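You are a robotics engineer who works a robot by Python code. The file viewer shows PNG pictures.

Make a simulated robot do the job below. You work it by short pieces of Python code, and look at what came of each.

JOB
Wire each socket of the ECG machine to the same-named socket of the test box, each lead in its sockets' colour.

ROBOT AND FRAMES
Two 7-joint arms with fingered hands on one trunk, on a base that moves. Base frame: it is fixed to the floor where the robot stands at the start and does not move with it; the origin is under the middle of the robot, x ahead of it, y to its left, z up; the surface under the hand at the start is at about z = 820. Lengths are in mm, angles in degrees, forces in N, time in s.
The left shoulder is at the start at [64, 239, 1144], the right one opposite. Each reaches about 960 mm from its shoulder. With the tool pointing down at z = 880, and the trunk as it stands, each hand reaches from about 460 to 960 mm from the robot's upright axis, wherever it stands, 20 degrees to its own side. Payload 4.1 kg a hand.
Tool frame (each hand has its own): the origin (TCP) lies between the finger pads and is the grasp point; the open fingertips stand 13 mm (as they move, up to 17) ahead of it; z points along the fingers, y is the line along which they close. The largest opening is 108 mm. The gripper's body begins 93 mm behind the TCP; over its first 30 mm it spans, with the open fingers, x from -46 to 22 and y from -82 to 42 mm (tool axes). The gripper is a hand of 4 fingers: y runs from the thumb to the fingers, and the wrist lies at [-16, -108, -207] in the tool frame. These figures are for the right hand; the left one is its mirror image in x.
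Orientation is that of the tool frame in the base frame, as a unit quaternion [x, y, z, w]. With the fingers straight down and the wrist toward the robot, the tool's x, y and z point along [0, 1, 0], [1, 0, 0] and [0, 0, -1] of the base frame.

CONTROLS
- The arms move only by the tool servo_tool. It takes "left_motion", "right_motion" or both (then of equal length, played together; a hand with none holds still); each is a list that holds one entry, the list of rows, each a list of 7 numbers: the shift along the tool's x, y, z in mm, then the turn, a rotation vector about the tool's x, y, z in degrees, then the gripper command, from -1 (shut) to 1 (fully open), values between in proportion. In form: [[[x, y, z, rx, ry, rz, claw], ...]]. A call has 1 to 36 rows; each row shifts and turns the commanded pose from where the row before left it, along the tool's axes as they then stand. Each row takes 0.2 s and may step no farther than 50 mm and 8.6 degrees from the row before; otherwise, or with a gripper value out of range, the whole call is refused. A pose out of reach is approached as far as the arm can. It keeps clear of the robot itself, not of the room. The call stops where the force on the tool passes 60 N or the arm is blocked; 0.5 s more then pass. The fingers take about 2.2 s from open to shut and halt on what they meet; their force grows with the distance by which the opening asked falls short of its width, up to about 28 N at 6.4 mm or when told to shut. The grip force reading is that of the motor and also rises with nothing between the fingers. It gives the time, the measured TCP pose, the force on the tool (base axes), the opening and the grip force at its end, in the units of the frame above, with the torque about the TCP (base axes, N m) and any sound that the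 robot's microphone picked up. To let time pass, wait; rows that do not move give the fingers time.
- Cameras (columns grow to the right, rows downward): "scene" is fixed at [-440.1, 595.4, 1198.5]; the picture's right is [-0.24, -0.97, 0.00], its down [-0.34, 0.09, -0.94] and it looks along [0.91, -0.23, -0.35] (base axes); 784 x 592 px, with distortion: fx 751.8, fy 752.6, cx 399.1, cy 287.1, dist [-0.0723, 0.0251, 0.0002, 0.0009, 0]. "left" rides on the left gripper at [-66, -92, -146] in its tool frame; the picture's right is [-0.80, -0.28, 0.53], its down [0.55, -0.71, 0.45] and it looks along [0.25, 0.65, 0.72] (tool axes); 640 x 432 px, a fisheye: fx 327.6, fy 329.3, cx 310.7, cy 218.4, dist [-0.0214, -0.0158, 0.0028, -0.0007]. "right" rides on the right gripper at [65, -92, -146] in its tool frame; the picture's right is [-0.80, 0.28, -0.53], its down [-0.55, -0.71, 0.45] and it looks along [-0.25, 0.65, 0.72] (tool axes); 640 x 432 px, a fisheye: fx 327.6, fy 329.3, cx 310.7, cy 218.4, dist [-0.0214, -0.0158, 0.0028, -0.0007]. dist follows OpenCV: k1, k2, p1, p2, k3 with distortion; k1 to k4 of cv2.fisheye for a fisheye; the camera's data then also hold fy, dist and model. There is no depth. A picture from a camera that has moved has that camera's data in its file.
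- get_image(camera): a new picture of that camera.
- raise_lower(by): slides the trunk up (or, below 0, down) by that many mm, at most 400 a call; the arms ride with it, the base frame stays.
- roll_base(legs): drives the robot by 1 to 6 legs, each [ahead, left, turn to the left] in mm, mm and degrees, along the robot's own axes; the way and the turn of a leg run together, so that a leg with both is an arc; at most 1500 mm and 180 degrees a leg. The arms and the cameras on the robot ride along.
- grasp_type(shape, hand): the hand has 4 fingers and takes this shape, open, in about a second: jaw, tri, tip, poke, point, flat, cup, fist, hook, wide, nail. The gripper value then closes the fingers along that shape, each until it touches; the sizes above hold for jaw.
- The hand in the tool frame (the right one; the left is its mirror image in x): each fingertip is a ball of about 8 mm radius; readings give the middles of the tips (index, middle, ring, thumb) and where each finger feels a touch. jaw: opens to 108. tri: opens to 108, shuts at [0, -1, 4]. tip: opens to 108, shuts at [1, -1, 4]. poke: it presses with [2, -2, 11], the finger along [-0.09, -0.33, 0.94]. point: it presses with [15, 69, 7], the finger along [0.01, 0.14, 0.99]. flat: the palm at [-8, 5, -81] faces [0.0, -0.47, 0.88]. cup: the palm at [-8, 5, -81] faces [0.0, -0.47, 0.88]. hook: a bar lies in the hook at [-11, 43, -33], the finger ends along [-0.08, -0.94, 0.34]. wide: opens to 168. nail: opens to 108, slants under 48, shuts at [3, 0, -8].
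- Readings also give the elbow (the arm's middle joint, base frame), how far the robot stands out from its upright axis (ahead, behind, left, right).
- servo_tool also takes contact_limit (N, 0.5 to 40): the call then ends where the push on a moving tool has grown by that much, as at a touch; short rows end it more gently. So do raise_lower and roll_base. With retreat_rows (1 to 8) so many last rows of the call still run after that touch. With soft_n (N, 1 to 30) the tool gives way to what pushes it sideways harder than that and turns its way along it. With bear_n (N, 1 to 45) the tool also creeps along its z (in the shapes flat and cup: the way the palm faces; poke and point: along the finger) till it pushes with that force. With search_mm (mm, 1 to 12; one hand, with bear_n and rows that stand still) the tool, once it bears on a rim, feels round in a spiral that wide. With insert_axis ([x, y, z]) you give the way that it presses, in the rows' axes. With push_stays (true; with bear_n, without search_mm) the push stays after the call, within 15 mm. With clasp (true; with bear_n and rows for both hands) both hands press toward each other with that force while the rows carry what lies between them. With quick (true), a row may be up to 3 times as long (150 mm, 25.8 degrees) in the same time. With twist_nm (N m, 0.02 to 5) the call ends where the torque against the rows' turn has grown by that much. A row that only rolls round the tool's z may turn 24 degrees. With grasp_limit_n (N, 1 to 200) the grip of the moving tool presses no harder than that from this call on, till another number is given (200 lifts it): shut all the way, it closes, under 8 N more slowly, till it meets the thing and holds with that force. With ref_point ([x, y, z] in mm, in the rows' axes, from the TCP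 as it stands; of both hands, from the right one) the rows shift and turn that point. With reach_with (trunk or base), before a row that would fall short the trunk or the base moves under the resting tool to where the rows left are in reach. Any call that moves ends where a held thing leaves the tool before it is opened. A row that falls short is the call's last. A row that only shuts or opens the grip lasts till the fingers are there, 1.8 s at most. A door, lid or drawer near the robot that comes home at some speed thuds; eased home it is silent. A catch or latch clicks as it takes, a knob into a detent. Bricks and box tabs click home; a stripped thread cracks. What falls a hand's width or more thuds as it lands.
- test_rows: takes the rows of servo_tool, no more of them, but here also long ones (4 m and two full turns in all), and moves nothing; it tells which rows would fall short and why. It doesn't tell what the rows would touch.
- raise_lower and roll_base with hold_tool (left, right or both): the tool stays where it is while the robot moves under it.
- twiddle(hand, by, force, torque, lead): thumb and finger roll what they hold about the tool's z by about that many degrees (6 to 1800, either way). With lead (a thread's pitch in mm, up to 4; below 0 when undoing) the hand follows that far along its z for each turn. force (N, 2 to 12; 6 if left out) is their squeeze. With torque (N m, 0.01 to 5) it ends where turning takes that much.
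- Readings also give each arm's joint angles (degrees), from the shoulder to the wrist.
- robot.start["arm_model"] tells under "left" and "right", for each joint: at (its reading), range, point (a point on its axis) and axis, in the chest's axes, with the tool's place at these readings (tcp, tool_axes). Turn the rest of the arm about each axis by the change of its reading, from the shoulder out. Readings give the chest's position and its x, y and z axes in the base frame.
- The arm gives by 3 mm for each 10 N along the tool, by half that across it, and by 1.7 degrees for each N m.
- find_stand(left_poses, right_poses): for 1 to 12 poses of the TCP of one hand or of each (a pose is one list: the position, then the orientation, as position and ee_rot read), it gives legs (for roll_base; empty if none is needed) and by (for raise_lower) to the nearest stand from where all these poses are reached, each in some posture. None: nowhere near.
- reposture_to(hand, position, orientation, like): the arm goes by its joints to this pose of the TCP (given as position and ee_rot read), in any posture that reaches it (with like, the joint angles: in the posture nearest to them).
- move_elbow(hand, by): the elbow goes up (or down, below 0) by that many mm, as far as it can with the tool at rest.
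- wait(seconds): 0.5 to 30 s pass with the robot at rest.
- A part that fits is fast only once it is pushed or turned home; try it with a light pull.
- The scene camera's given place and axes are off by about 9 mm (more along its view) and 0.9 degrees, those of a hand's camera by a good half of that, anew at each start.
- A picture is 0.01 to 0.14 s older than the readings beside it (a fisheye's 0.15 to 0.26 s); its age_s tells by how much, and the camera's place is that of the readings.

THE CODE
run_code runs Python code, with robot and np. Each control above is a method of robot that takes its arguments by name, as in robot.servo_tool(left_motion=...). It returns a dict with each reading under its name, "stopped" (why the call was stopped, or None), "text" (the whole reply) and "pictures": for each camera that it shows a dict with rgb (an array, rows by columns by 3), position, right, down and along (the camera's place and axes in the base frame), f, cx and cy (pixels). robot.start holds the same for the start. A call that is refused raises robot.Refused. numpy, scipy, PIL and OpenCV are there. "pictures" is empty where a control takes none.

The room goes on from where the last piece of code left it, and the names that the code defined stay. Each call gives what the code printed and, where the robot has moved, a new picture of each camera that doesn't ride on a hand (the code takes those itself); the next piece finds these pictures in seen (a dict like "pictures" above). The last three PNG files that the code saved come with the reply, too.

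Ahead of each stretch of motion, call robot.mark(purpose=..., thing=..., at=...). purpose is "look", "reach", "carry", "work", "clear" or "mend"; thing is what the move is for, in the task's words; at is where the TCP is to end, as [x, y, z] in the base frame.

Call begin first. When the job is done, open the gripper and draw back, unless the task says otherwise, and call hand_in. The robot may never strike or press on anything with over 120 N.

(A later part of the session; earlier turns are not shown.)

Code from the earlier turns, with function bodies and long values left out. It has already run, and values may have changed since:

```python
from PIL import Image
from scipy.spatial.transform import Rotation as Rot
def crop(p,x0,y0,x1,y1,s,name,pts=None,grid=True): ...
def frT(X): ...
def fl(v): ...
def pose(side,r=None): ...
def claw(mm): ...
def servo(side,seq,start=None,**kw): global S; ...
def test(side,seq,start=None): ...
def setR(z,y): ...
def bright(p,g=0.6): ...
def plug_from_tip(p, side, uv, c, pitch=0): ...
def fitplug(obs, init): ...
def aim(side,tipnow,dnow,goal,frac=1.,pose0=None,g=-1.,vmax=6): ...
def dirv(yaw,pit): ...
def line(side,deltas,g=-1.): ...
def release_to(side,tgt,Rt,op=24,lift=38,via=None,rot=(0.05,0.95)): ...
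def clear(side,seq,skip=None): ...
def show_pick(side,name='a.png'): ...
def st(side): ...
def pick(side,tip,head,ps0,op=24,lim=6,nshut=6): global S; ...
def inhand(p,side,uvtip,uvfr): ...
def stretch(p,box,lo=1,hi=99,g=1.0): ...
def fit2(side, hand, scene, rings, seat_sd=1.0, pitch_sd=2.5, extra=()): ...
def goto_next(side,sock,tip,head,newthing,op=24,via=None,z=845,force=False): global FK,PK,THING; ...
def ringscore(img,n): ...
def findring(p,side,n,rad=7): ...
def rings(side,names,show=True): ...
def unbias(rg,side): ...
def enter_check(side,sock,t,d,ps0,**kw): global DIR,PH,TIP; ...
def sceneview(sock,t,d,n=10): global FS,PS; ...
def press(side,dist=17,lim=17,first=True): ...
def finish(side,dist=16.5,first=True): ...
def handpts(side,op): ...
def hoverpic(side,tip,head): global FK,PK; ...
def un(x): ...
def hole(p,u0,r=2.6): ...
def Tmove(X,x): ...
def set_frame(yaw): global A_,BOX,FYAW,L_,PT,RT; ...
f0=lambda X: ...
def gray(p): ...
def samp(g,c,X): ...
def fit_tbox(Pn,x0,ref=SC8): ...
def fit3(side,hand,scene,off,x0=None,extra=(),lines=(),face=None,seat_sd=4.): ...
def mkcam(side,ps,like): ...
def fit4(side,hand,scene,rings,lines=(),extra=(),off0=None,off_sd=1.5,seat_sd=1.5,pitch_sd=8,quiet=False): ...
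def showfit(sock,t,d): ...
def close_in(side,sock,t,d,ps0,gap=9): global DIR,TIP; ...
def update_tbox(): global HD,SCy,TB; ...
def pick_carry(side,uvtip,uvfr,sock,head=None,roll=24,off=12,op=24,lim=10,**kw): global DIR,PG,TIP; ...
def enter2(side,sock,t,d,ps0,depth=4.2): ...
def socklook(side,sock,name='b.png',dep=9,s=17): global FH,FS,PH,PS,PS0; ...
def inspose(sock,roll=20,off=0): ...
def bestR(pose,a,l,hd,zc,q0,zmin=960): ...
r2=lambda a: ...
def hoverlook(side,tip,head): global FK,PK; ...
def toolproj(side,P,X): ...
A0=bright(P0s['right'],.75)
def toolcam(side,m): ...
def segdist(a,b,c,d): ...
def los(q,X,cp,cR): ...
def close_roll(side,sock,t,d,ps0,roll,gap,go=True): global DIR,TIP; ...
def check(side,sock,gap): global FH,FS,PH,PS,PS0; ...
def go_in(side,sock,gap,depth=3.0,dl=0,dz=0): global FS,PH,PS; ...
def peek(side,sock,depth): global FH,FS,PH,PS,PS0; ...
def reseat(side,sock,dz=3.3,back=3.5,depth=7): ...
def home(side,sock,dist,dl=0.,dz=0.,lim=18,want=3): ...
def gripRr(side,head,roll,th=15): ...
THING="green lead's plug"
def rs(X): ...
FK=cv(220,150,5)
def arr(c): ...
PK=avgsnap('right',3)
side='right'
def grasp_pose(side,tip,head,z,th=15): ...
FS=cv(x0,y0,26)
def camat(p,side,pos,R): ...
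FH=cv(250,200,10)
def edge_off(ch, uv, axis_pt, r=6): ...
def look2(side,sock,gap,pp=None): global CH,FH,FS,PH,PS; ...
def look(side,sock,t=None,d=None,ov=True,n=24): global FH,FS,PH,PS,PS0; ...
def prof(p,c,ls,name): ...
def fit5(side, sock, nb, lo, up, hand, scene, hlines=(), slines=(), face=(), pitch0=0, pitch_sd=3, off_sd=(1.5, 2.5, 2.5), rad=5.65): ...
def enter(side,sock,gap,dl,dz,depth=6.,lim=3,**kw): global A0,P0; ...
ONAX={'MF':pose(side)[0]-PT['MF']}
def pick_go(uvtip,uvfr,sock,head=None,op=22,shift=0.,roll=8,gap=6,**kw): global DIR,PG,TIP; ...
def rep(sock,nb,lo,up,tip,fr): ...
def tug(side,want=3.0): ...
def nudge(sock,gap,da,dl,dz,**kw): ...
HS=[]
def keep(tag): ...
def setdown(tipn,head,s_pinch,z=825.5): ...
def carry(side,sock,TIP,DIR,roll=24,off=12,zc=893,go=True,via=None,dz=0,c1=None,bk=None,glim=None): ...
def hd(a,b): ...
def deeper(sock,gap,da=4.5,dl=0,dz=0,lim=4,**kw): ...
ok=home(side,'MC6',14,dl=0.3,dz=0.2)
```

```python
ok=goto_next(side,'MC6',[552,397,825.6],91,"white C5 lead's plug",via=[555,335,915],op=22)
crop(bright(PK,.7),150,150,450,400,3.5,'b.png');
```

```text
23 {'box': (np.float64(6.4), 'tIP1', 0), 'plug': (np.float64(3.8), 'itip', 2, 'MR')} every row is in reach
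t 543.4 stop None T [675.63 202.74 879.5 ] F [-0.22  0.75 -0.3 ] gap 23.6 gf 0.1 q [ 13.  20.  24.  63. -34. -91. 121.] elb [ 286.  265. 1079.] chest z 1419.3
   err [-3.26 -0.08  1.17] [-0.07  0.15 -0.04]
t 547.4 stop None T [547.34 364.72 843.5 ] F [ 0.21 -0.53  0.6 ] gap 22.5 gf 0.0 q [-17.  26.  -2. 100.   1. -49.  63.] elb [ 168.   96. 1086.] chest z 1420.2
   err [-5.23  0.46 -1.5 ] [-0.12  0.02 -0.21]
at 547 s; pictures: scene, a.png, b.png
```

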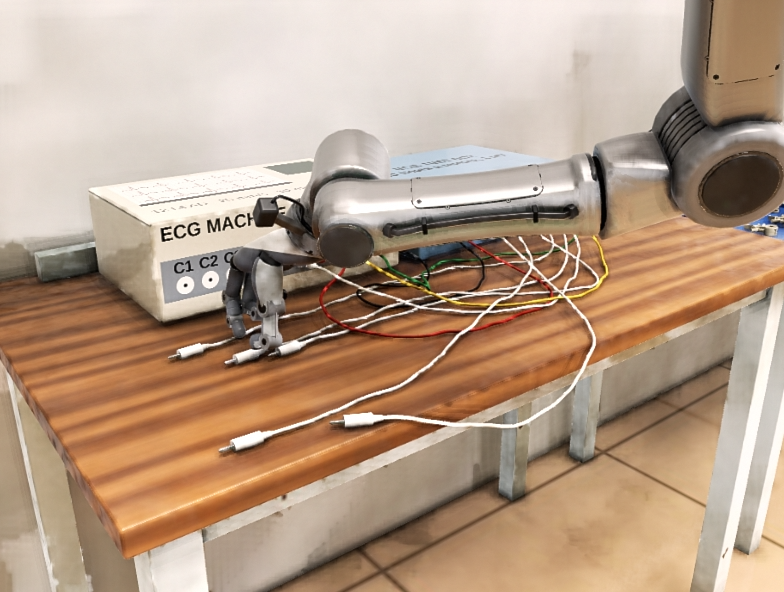

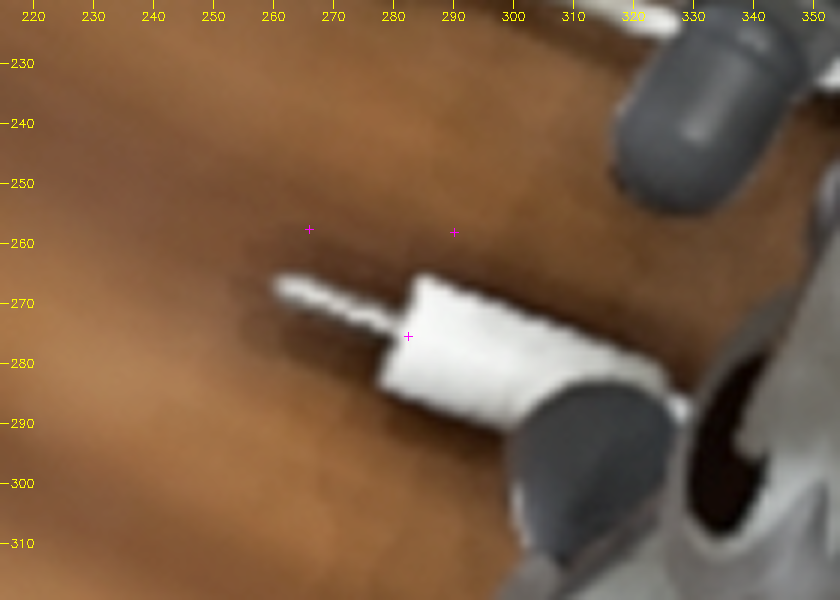

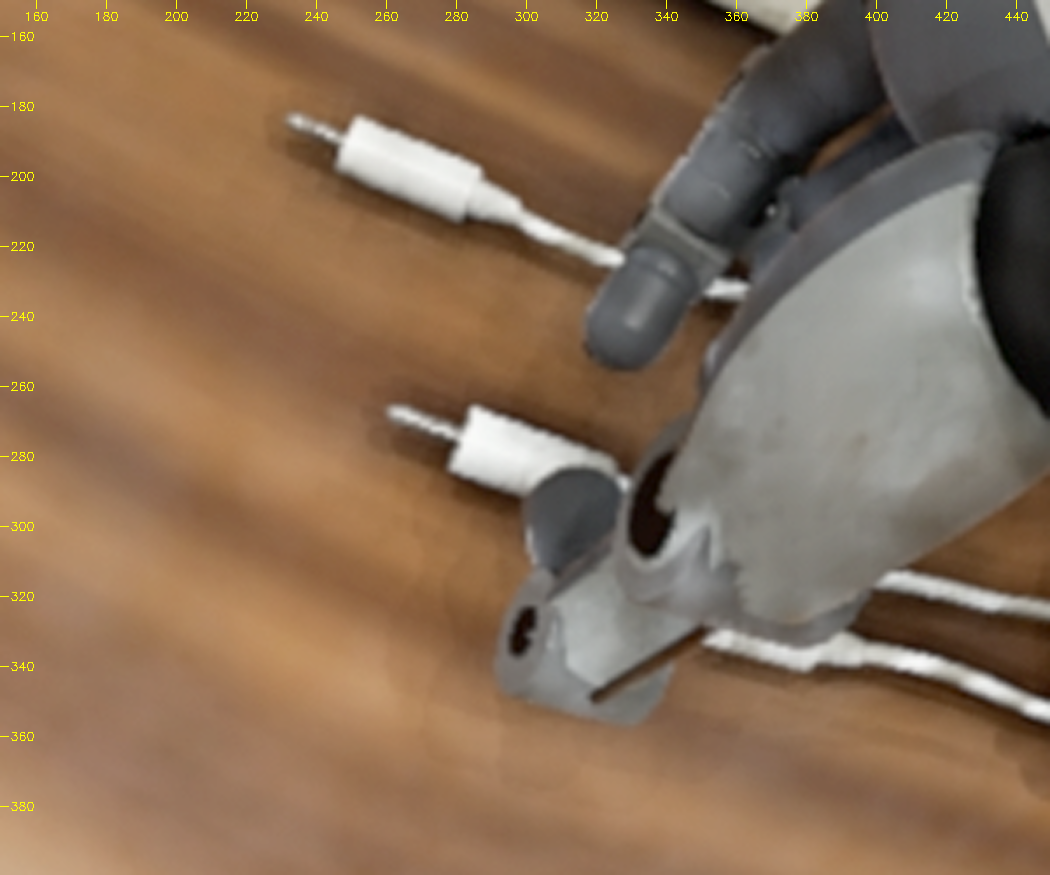

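```python
hs=[hd((420,275),(660,365)),hd((380,385),(510,430)),hd((272,282),(398,328))];print(hs)
pick_go(FK(272,282),FK(398,328),'MC5',head=np.average(hs,weights=[2,1,1]),op=22,via=[575,245,890],c1=[535,345,900],glim=8);keep('C5 check')
```

```text
[np.float64(94.82799794188153), np.float64(96.24940630282795), np.float64(96.02796283581493)]
[544.32 398.08 825.6 ] [545.76 384.37 825.6 ] 96.02796283581493
t 549.1 stop None T [551.23 366.62 821.8 ] F [ 0.49  0.88 -0.2 ] gap 22.5 gf 0.1 q [-16.  28.  -4.  96.   5. -44.  60.] elb [ 182.   94. 1088.] chest z 1420.2
   err [3.74 0.21 0.3 ] [ 0.23  0.18 -0.02]
t 551.4 stop None T [551.86 365.81 819.  ] F [ 0.6  -0.37  1.  ] gap 8.1 gf 3.1 q [-16.  28.  -4.  96.   5. -43.  60.] elb [ 180.   92. 1087.] chest z 1420.2
   tips [3.0, 12.5, -7.2] [2.1, -10.8, -8.7] touch [[0.8, 7.0, -6.2], None, None, [1.0, -4.9, -9.2]] []
26 {'box': (np.float64(27.6), 'tIP1', 25), 'plug': (np.float64(8.3), 'iDIP', 25, 'MC6')} every row is in reach
t 557.1 stop None T [659.36 235.63 865.7 ] F [0.22 0.01 0.  ] gap 4.9 gf 3.8 q [ 14.  17.  22.  63. -36. -92. 124.] elb [ 279.  285. 1078.] chest z 1420.6
   err [-2.3   1.13  0.76] [-0.06  0.37 -0.03]
   tips [1.5, 11.9, -6.2] [1.3, -11.0, -7.9] touch [[1.8, 7.6, -5.7], None, None, [0.6, -4.4, -6.1]] []
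at 558 s; pictures: scene, c.png, b.png, a.png
```

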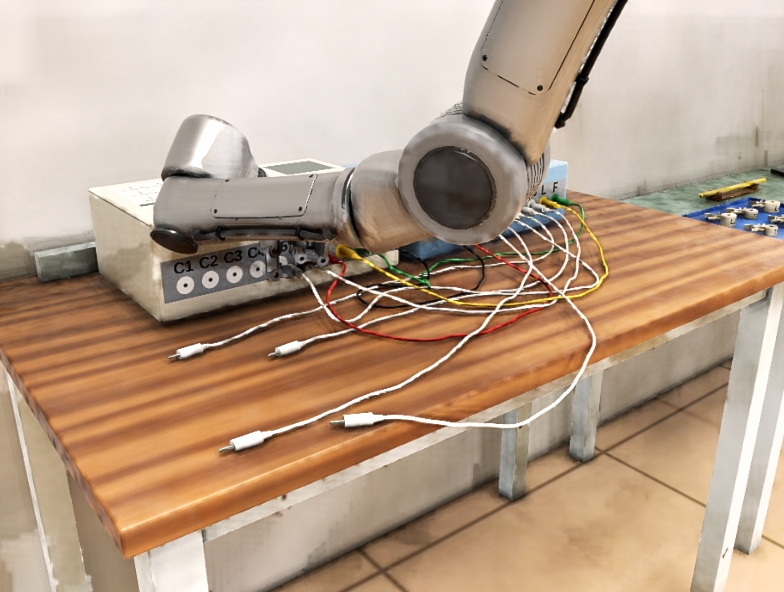

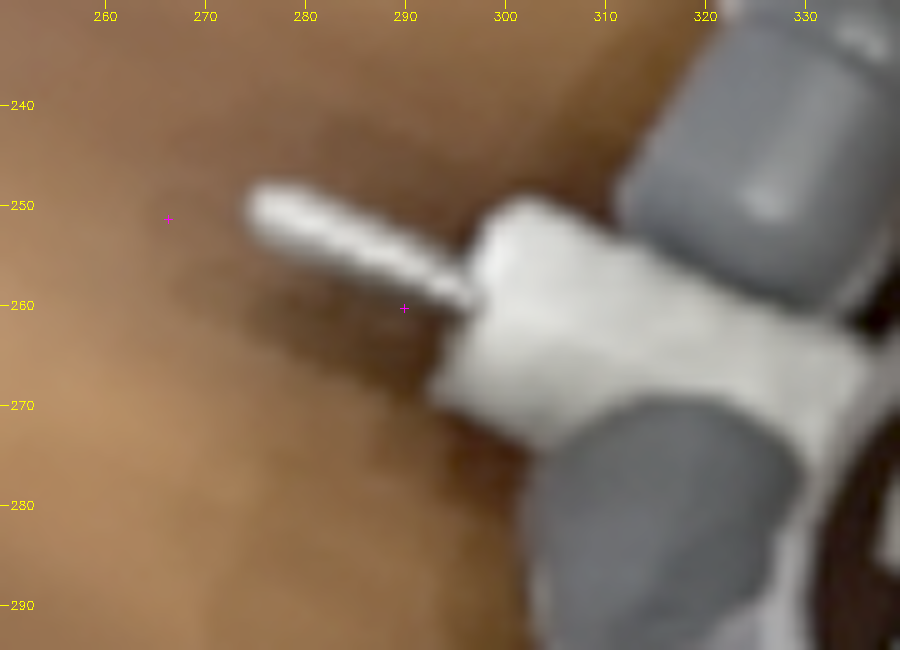

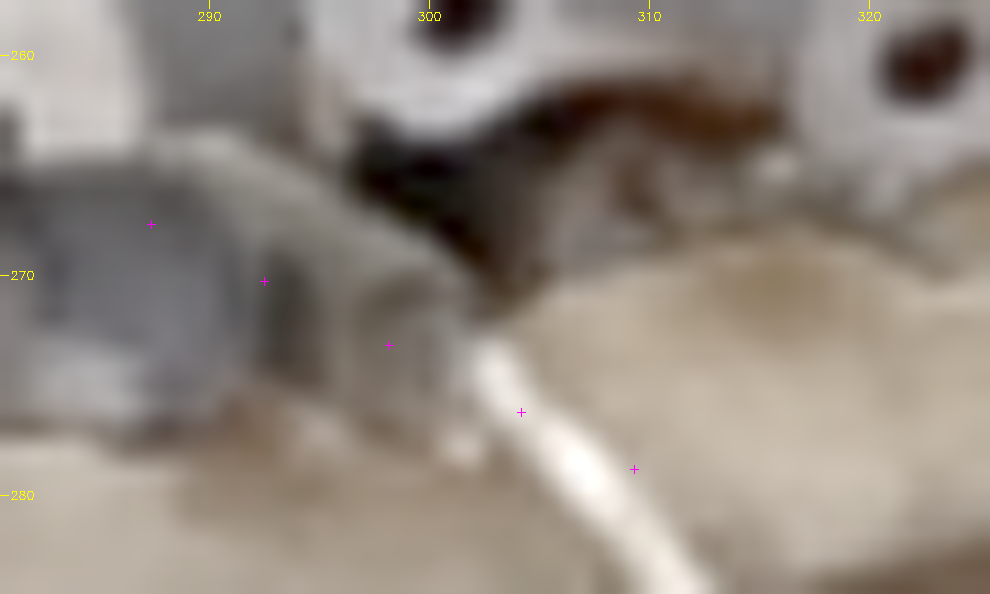

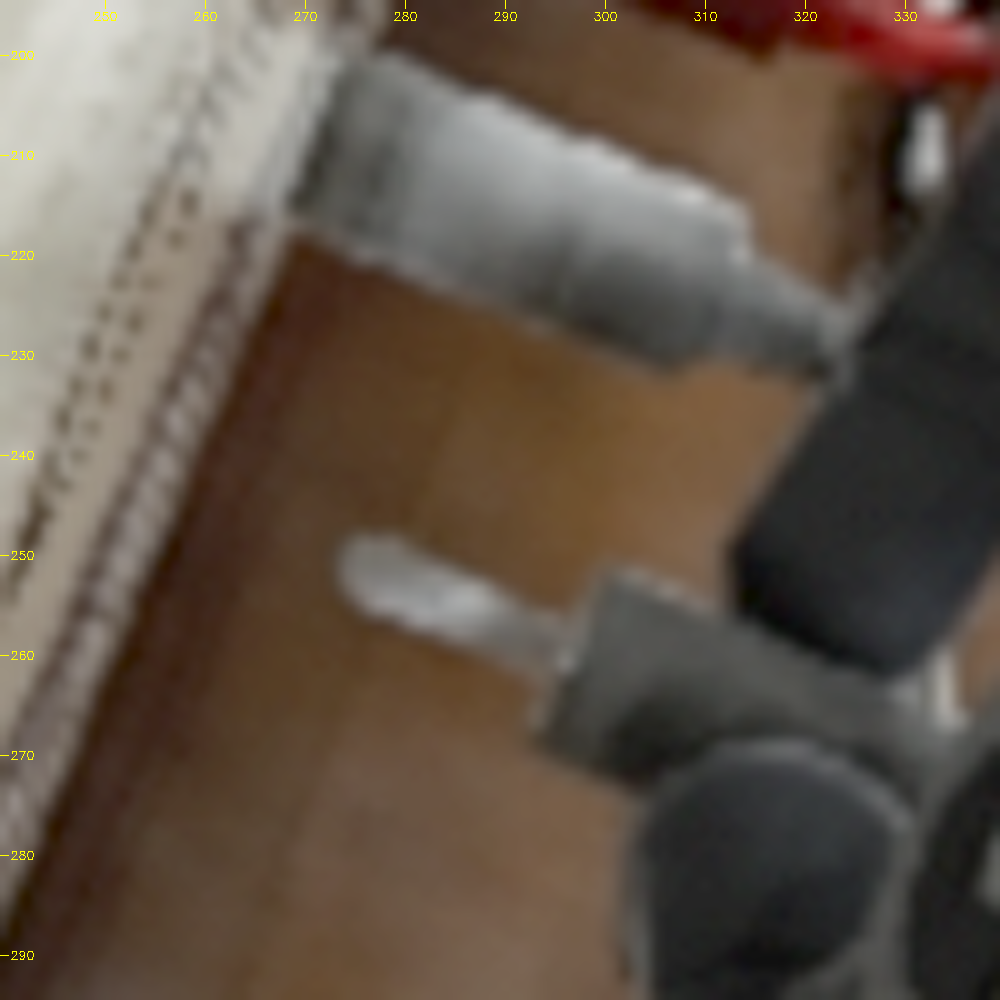

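```python
lo=[FH(320,248),FH(480,305),FH(630,365)];up=[FH(400,58),FH(560,125),FH(700,180)]
rep('MC5','MC6',lo,up,FH(338,562),FH(572,658))
t,d=fit5(side,'MC5','MC6',lo,up,[(0,FH(338,562),.6),(14.7,FH(572,658),.5)],[(42.5,FS(415,352),1.),(57.5,FS(555,435),1.5)],face=[FH(315,130)],pitch0=0,pitch_sd=2)
```

```text
nb [ 6.56  6.03  5.94 -6.44 -6.41 -6.6 ] centre -0.15 pin tip -1.12 front -1.03 dir [ 0.    0.76 -0.66] A 688.2 673.9 px [273.35 250.75] [296.75 260.35] TCP-socket [-40.18   0.61  -2.57]
socket - tip [10.76  1.02 -0.56] yaw,pitch [-1.98 -0.15] cam off [0.34 0.71 0.43] sd [0.54 1.73 1.69 2.22 1.86] 
res [-0.5 -0.6  0.3  0.7  0.4  0.2 -0.2 -0.3  0.  -0.   0.2  0.3  0.2  0.8 -0.4 -0.1] 
in tool (reading) [29.24  0.45  4.79] [ 0.96 -0.02  0.26]
at 558 s; pictures: none, as the robot has not moved
```

```python
robot.mark(purpose="work",thing=THING+" into socket C5 of the ECG machine",at=fl(frT(PT['MC5']+ONAX['MF']+[4,0,0])))
p0=pose(side)[0]
servo(side,line(side,[[1.5,0.5,-0.2],[3.5,1.1,-0.4],[5,1.4,-0.4],[5.5,1.4,-0.4]]),grasp_limit_n=11);st(side);m=pose(side)[0]-p0;print(m)
look2(side,'MC5',10.8-m[0]);keep('C5 check 2')
```

```text
t 558.5 stop None T [666.57 236.4  864.5 ] F [ 0.27 -0.12 -0.1 ] gap 4.9 gf 4.7 q [ 15.  17.  22.  61. -36. -91. 124.] elb [ 279.  285. 1078.] chest z 1420.6
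   err [ 1.72 -0.63 -0.8 ] [ 0.1  -0.01  0.13]
   tips [2.6, 12.1, -6.7] [1.3, -11.0, -7.9] touch [[2.0, 7.0, -4.7], None, None, [1.5, -3.8, -5.7]] []
[ 7.22  0.77 -1.2 ]
at 559 s; pictures: scene, b.png, a.png
```

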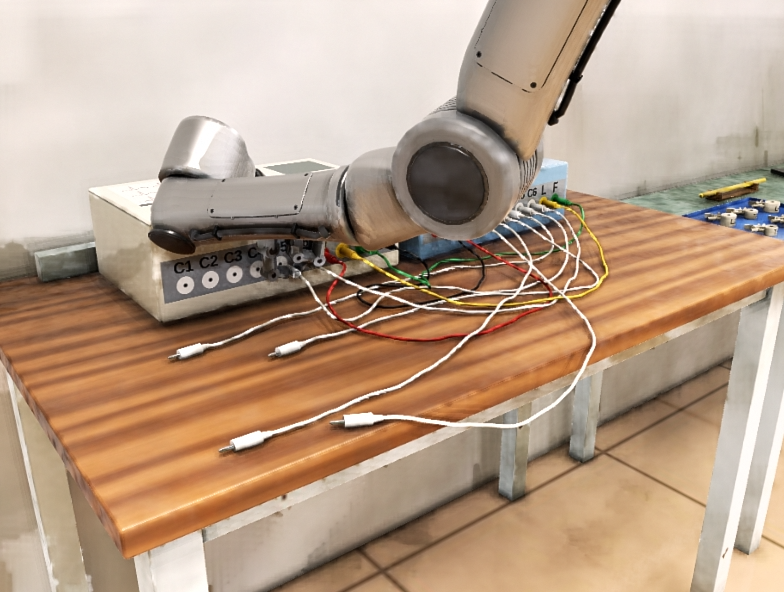

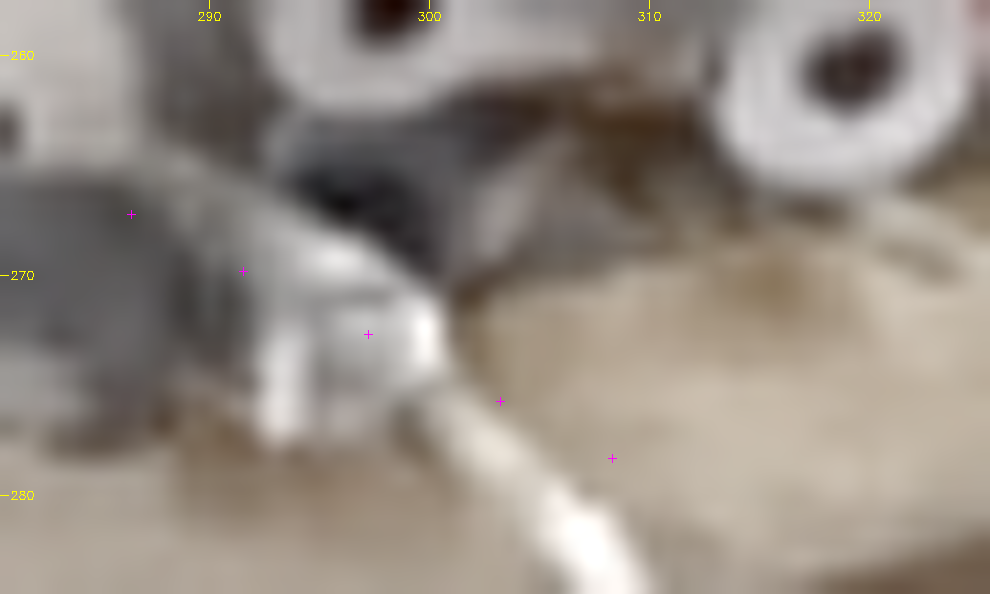

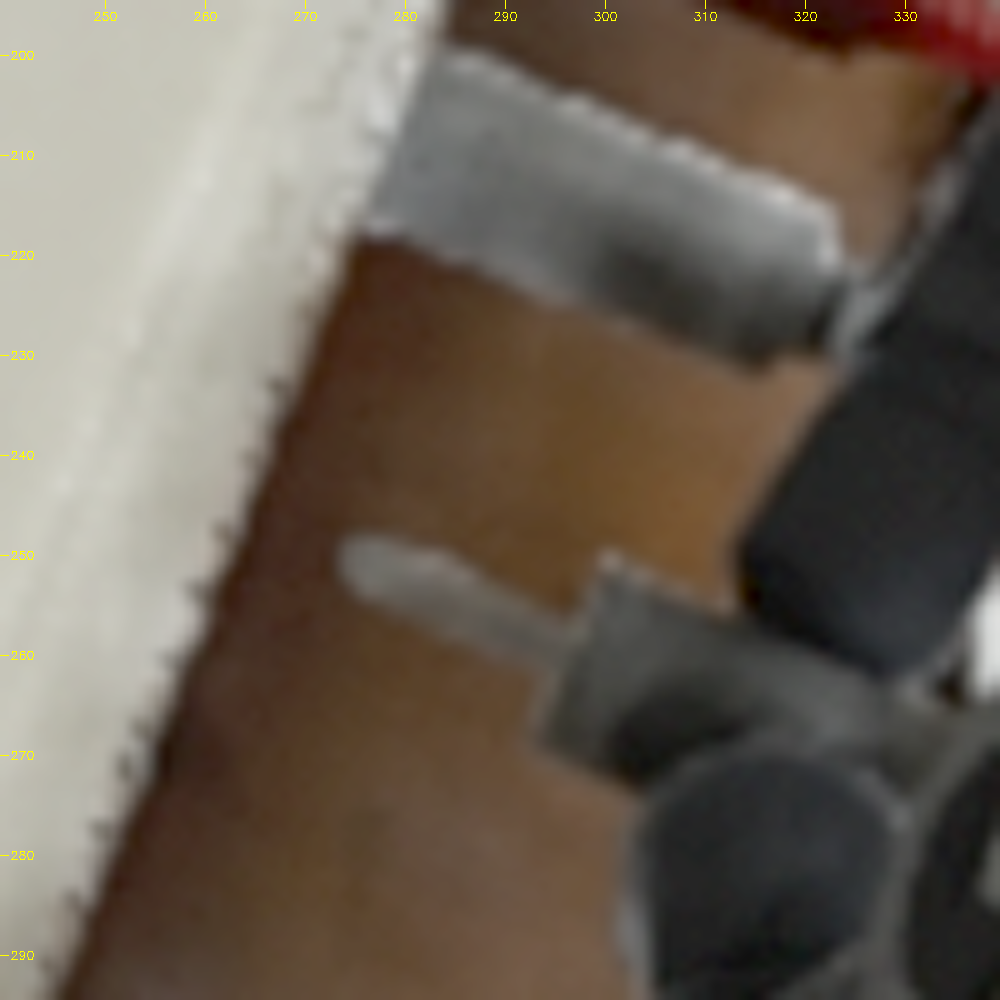

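```python
lo=[FH(400,245),FH(560,308),FH(720,365)];up=[FH(490,55),FH(640,122),FH(790,182)]
rep('MC5','MC6',lo,up,FH(338,560),FH(568,655))
enter(side,'MC5',5.6,-1.0,-0.1,depth=5.5,lim=2,grasp_limit_n=12);keep('C5 enter')
```

```text
nb [ 5.94  5.75  5.22 -7.3  -7.05 -7.21] centre -0.77 pin tip 0.82 front 0.9 dir [ 0.    0.76 -0.65] A 695.5 681.5 px [273.35 250.55] [296.35 260.05] TCP-socket [-32.97   1.38  -3.77]
t 560.5 stop stopped in row 7 (right hand): the force on the tool changed by as much as was asked; the commanded pose now lies on the row's line, as far along as the tool got T [675.19 235.9  865.1 ] F [-0.37  0.16 -0.2 ] gap 6.1 gf 6.5 q [ 16.  18.  22.  59. -35. -91. 125.] elb [ 289.  288. 1082.] chest z 1420.6
   err [-2.48  0.5   0.7 ] [0. 0. 0.]
   tips [2.6, 11.9, -7.6] [2.0, -11.2, -9.1] touch [[1.1, 5.4, -5.5], None, None, [1.1, -4.6, -6.3]] []
depth 3.023092668981599 moved [ 8.62 -0.5   0.6 ]
at 561 s; pictures: scene, b.png, a.png
```

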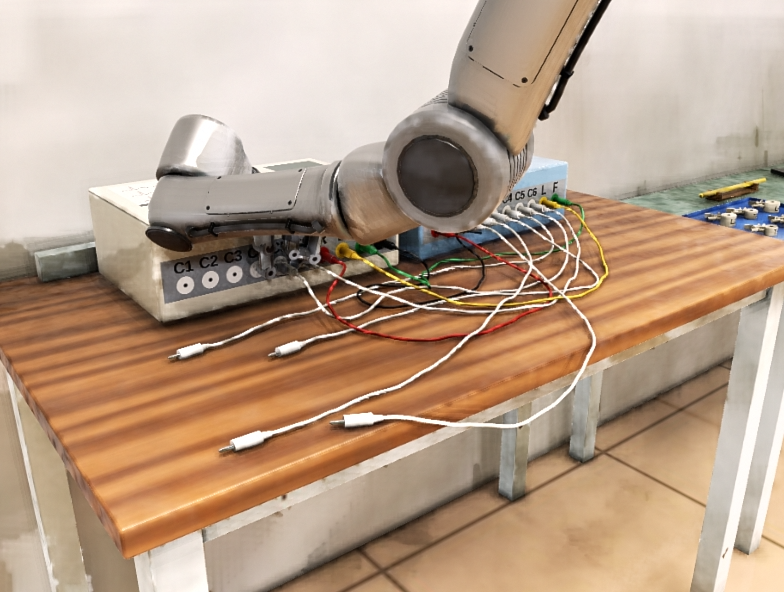

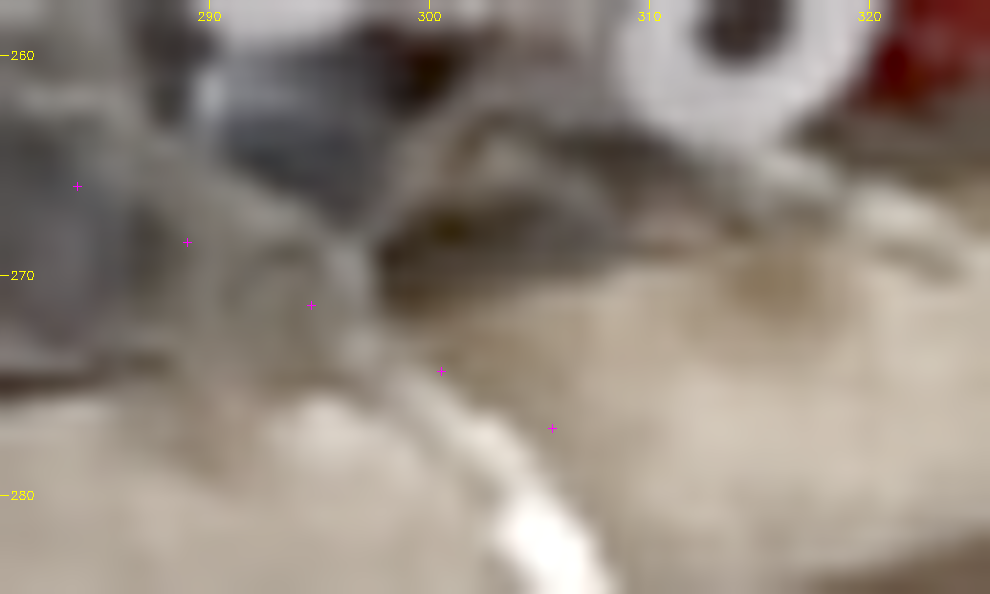

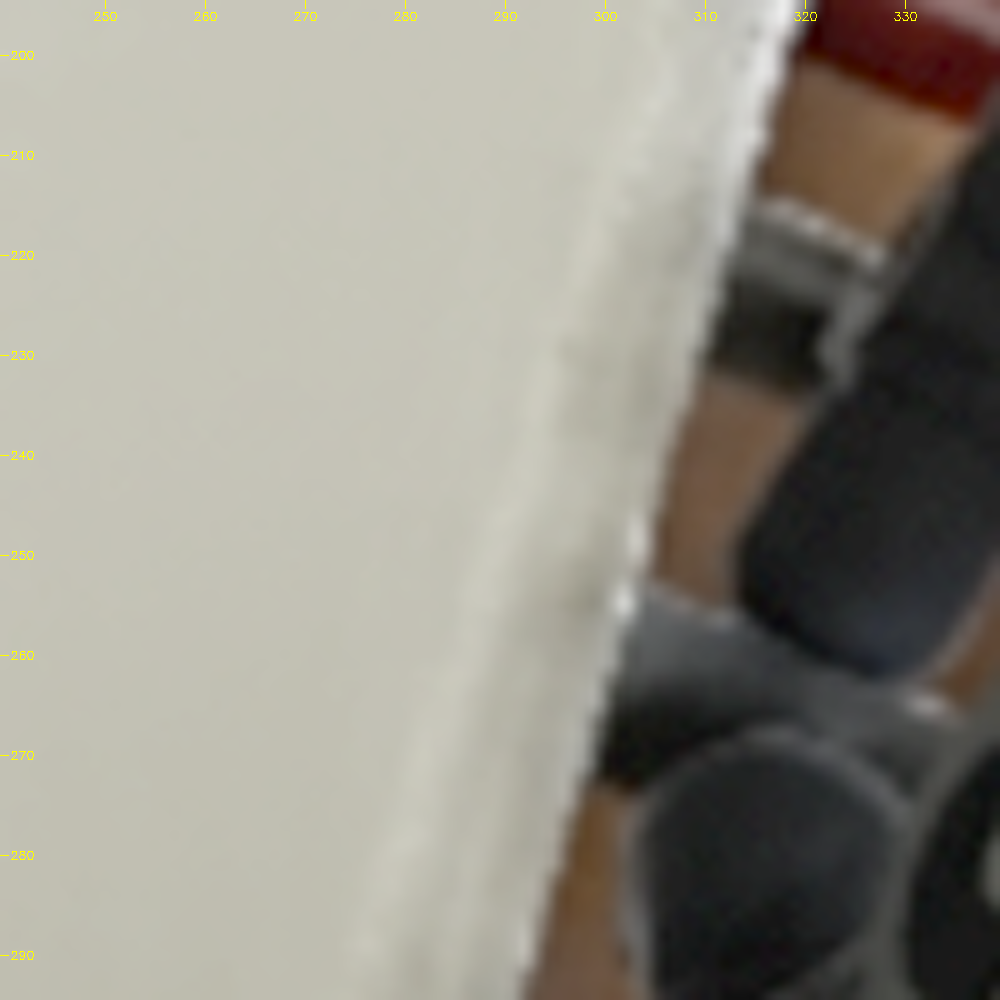

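```python
deeper('MC5',5.0,4.5,-0.4,0,lim=4,grasp_limit_n=13)
a=crop(bright(HS[-2][2],.6),265,245,325,290,8,None);b=crop(bright(HS[-1][2],.6),265,245,325,290,8,None);c=crop(bright(HS[-3][2],.6),265,245,325,290,8,None)
Image.fromarray(np.hstack([c,a,b])).save('c.png')
```

```text
t 561.9 stop None T [677.34 235.07 865.2 ] F [-4.97  0.87  0.6 ] gap 5.2 gf 12.8 q [ 16.  19.  22.  58. -35. -90. 125.] elb [ 292.  289. 1084.] chest z 1419.7
   err [-2.35 -0.43  0.1 ] [-0.1   0.01 -0.13]
   tips [3.1, 9.5, -8.0] [1.7, -10.6, -8.6] touch [[2.6, 5.6, -5.2], None, None, [-0.3, -4.4, -4.1]] []
depth 5.769940732966916 [-22.2    0.05  -3.07]
at 562 s; pictures: scene, b.png, a.png, c.png
```

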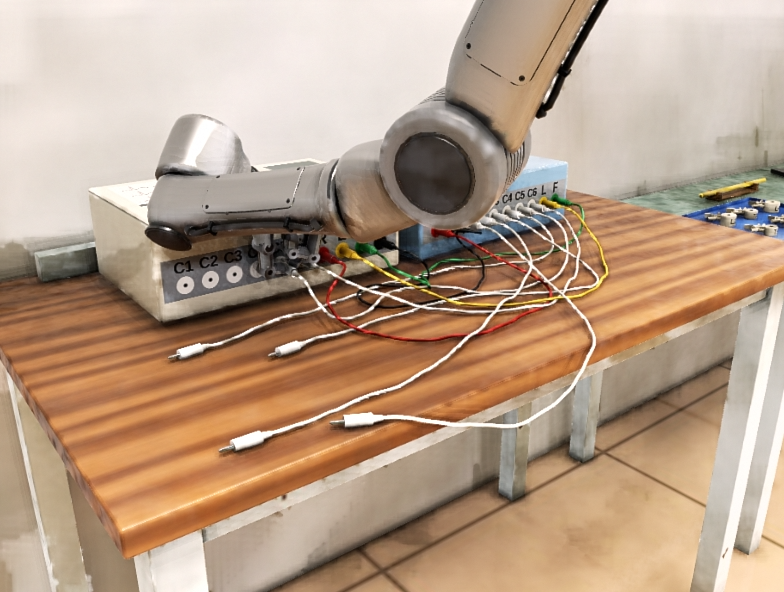

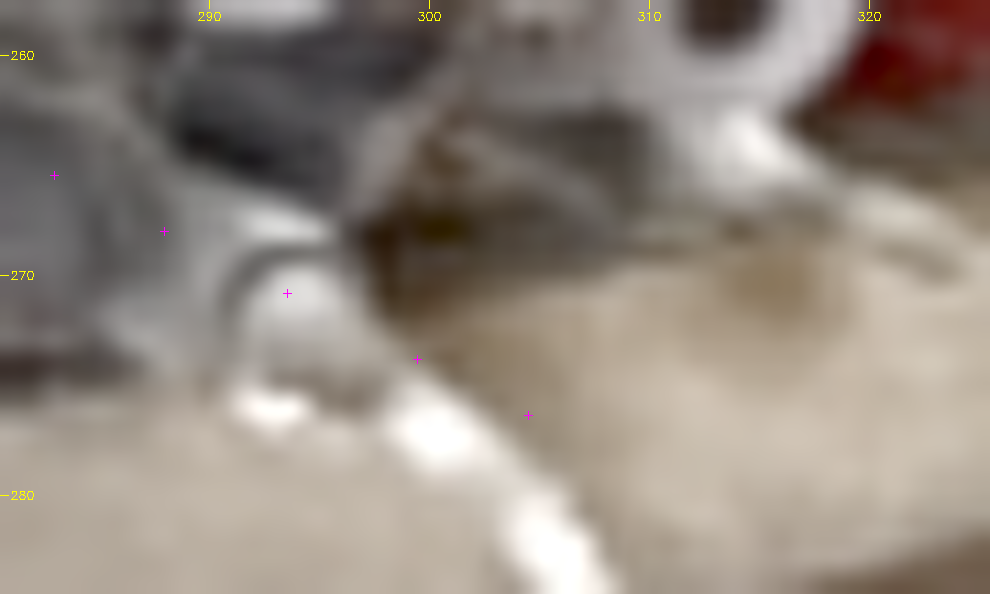

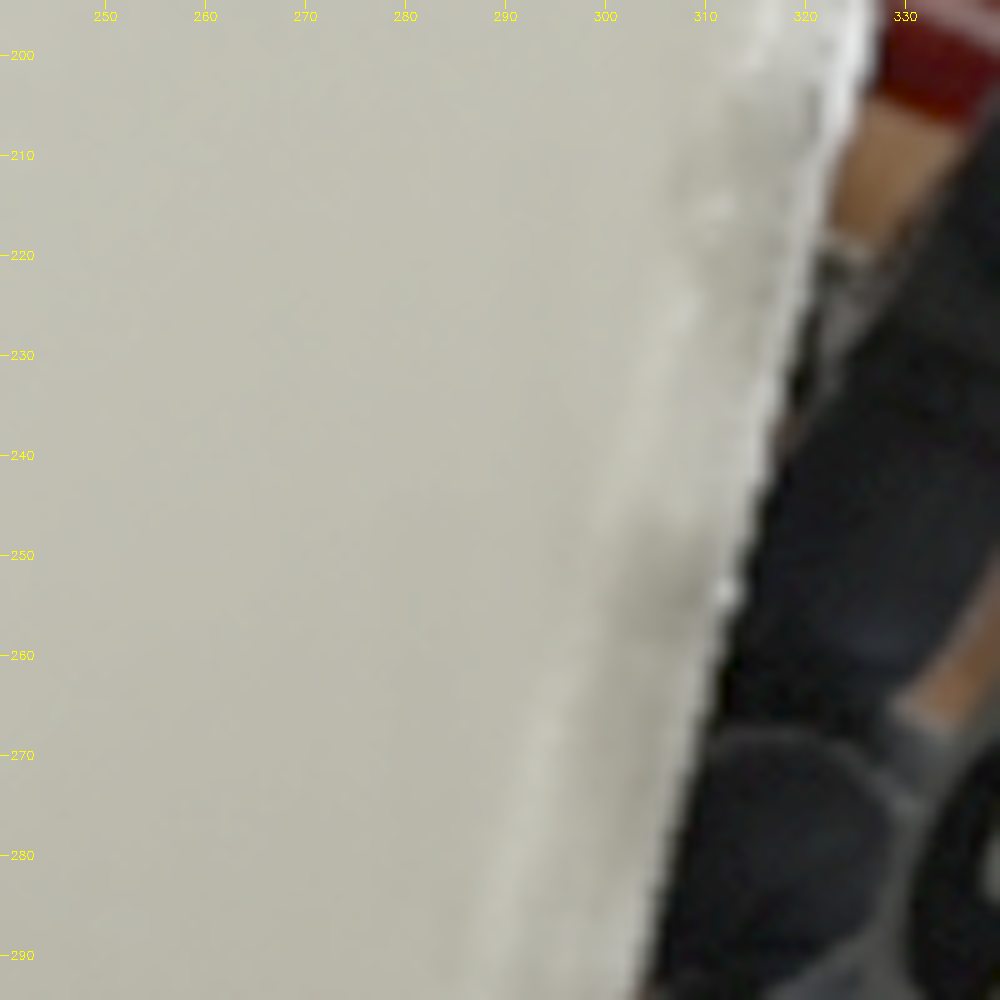

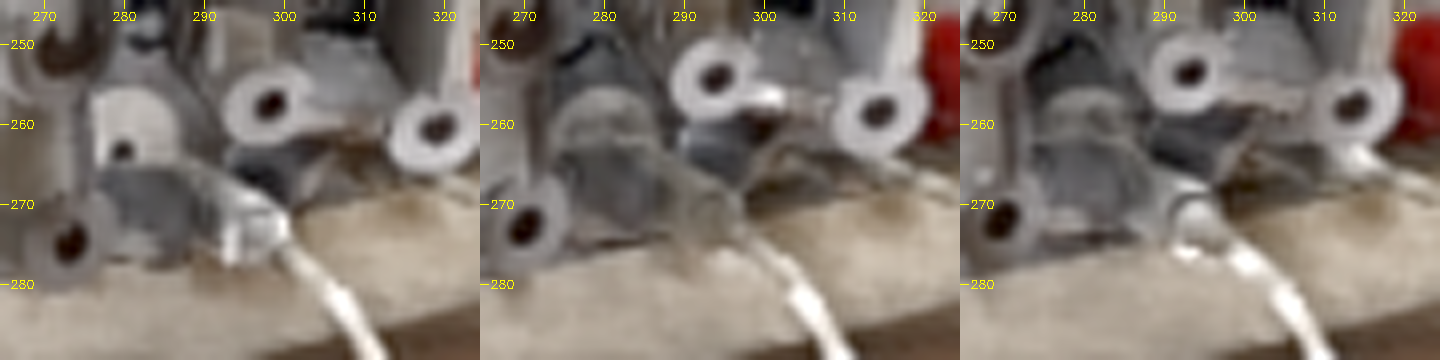

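```python
a0=pose(side)[0].copy()
servo(side,line(side,[[0,0,0],[0.5,-0.2,0.2],[1.6,-0.4,0.4],[3,-0.4,0.4],[3,-0.4,0.4]]),contact_limit=6,grasp_limit_n=18);st(side);print(pose(side)[0]-a0)
look2(side,'MC5',-5.8-(pose(side)[0]-a0)[0]);keep('C5 test')
```

```text
t 563.5 stop None T [680.17 235.79 864.9 ] F [-4.74  0.66  1.7 ] gap 3.5 gf 18.3 q [ 16.  19.  22.  57. -35. -90. 125.] elb [ 292.  291. 1089.] chest z 1419.7
   err [-0.17  1.13 -0.7 ] [ 0.1  -0.01  0.13]
   tips [3.1, 9.5, -8.0] [1.9, -10.4, -7.3] touch [[0.4, 5.9, -3.9], None, None, [-0.6, -3.7, -2.8]] []
[ 2.83  0.73 -0.3 ]
at 564 s; pictures: scene, b.png, a.png
```

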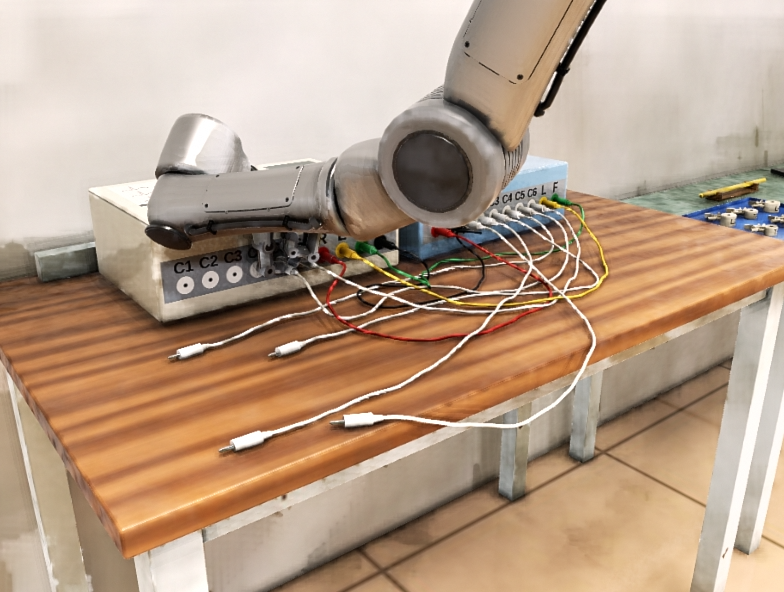

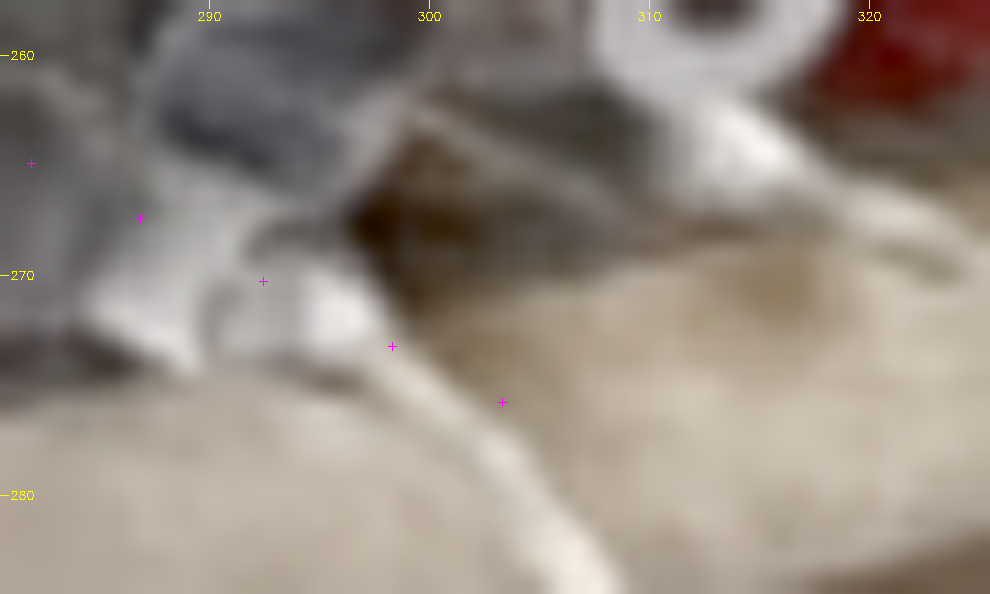

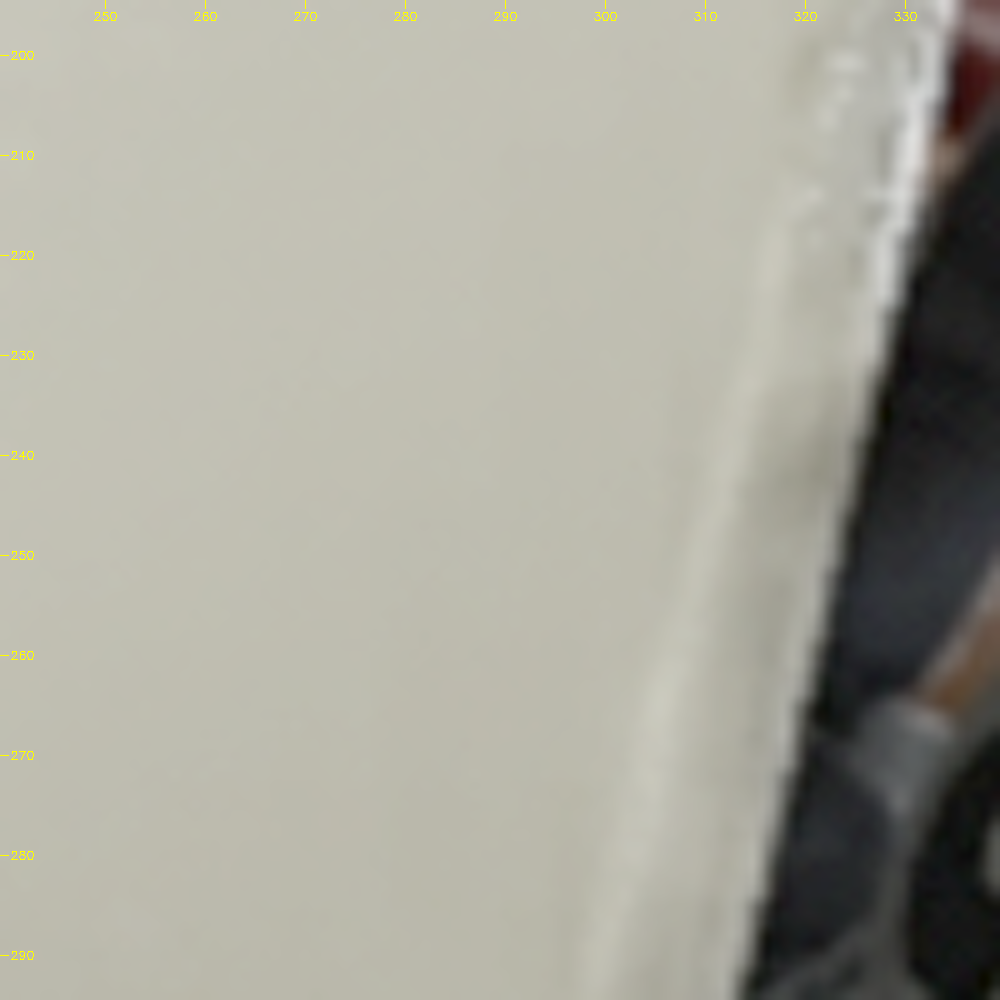

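```python
def reseat2(sock,dz=3.6,back=7.,droll=7,depth=7,go=True):
    p0,R0=pose(side);v=R0[:,2].copy();v[0]=0;v=v/np.linalg.norm(v)*dz;b=np.array([-back,0,0]);g=claw(18)
    ax=PT[sock].copy()
    def ps(fb,fv,fr):
        Q=Rot.from_rotvec([-np.radians(droll*fr),0,0]).as_matrix();p=p0+b*fb+v*fv
        return ax+Q@(p-ax),Q@R0
    seq=[(*ps(.35,0,0),g),(*ps(.4,0,0),g),(*ps(.6,.2,.5),g),(*ps(.9,.7,1),g),(*ps(1,1,1),g),(*ps(1,1,1),-1.),(*ps(1,1,1),-1.)]
    y=seq[-1][1][:,1];print('roll',np.degrees(np.arctan2(y[2],-y[1])),clear(side,seq,sock),clear(side,[(seq[-1][0]+[13,0,0],seq[-1][1],-1.)],sock),test(side,seq).split('\n')[0])
    if go:
        robot.mark(purpose="mend",thing=THING+" in socket "+sock[1:]+", reseated in the pinch",at=fl(frT(seq[-1][0])))
        servo(side,seq,grasp_limit_n=8);st(side);look2(side,sock,-depth)
reseat2('MC5',go=False)
```

```text
roll 14.981913981018769 {'box': (np.float64(11.3), 'tIP1', 0), 'plug': (np.float64(5.9), 'itip', 4, 'MC6')} {'box': (np.float64(3.1), 'tIP1', 0), 'plug': (np.float64(8.0), 'iDIP', 0, 'MC6')} every row is in reach
at 564 s; pictures: scene
```

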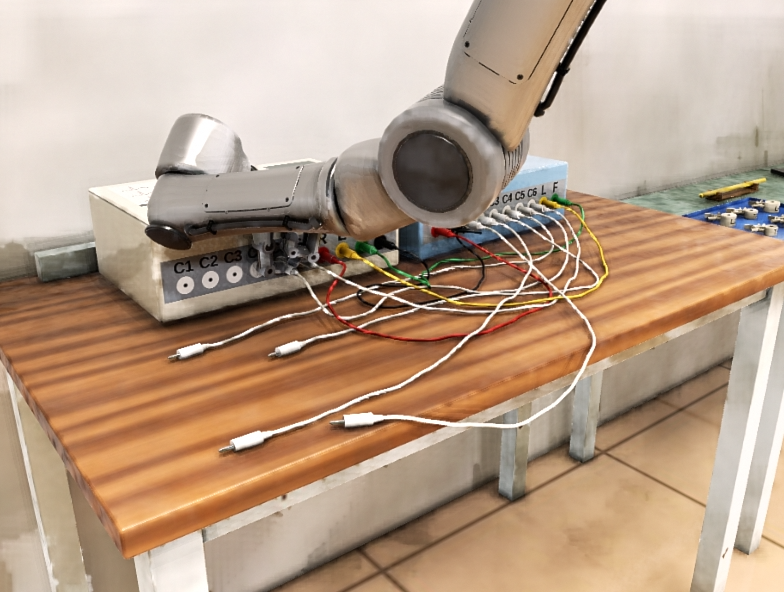

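```python
reseat2('MC5',back=8.)
```

```text
roll 14.981913981018769 {'box': (np.float64(11.6), 'tIP1', 0), 'plug': (np.float64(5.9), 'itip', 4, 'MC6')} {'box': (np.float64(4.1), 'tIP1', 0), 'plug': (np.float64(8.0), 'iDIP', 0, 'MC6')} every row is in reach
t 566.2 stop None T [674.45 233.71 862.2 ] F [-0.22  0.75  0.4 ] gap 6.7 gf 7.9 q [ 17.  19.  19.  53. -40. -91. 128.] elb [ 294.  295. 1087.] chest z 1419.8
   err [ 2.28 -0.69  0.83] [-0.06 -0.09  0.06]
   tips [2.9, 12.1, -8.1] [1.9, -11.6, -8.7] touch [[2.7, 6.8, -8.3], None, None, [2.0, -5.8, -8.2]] []
at 566 s; pictures: scene, b.png, a.png
```

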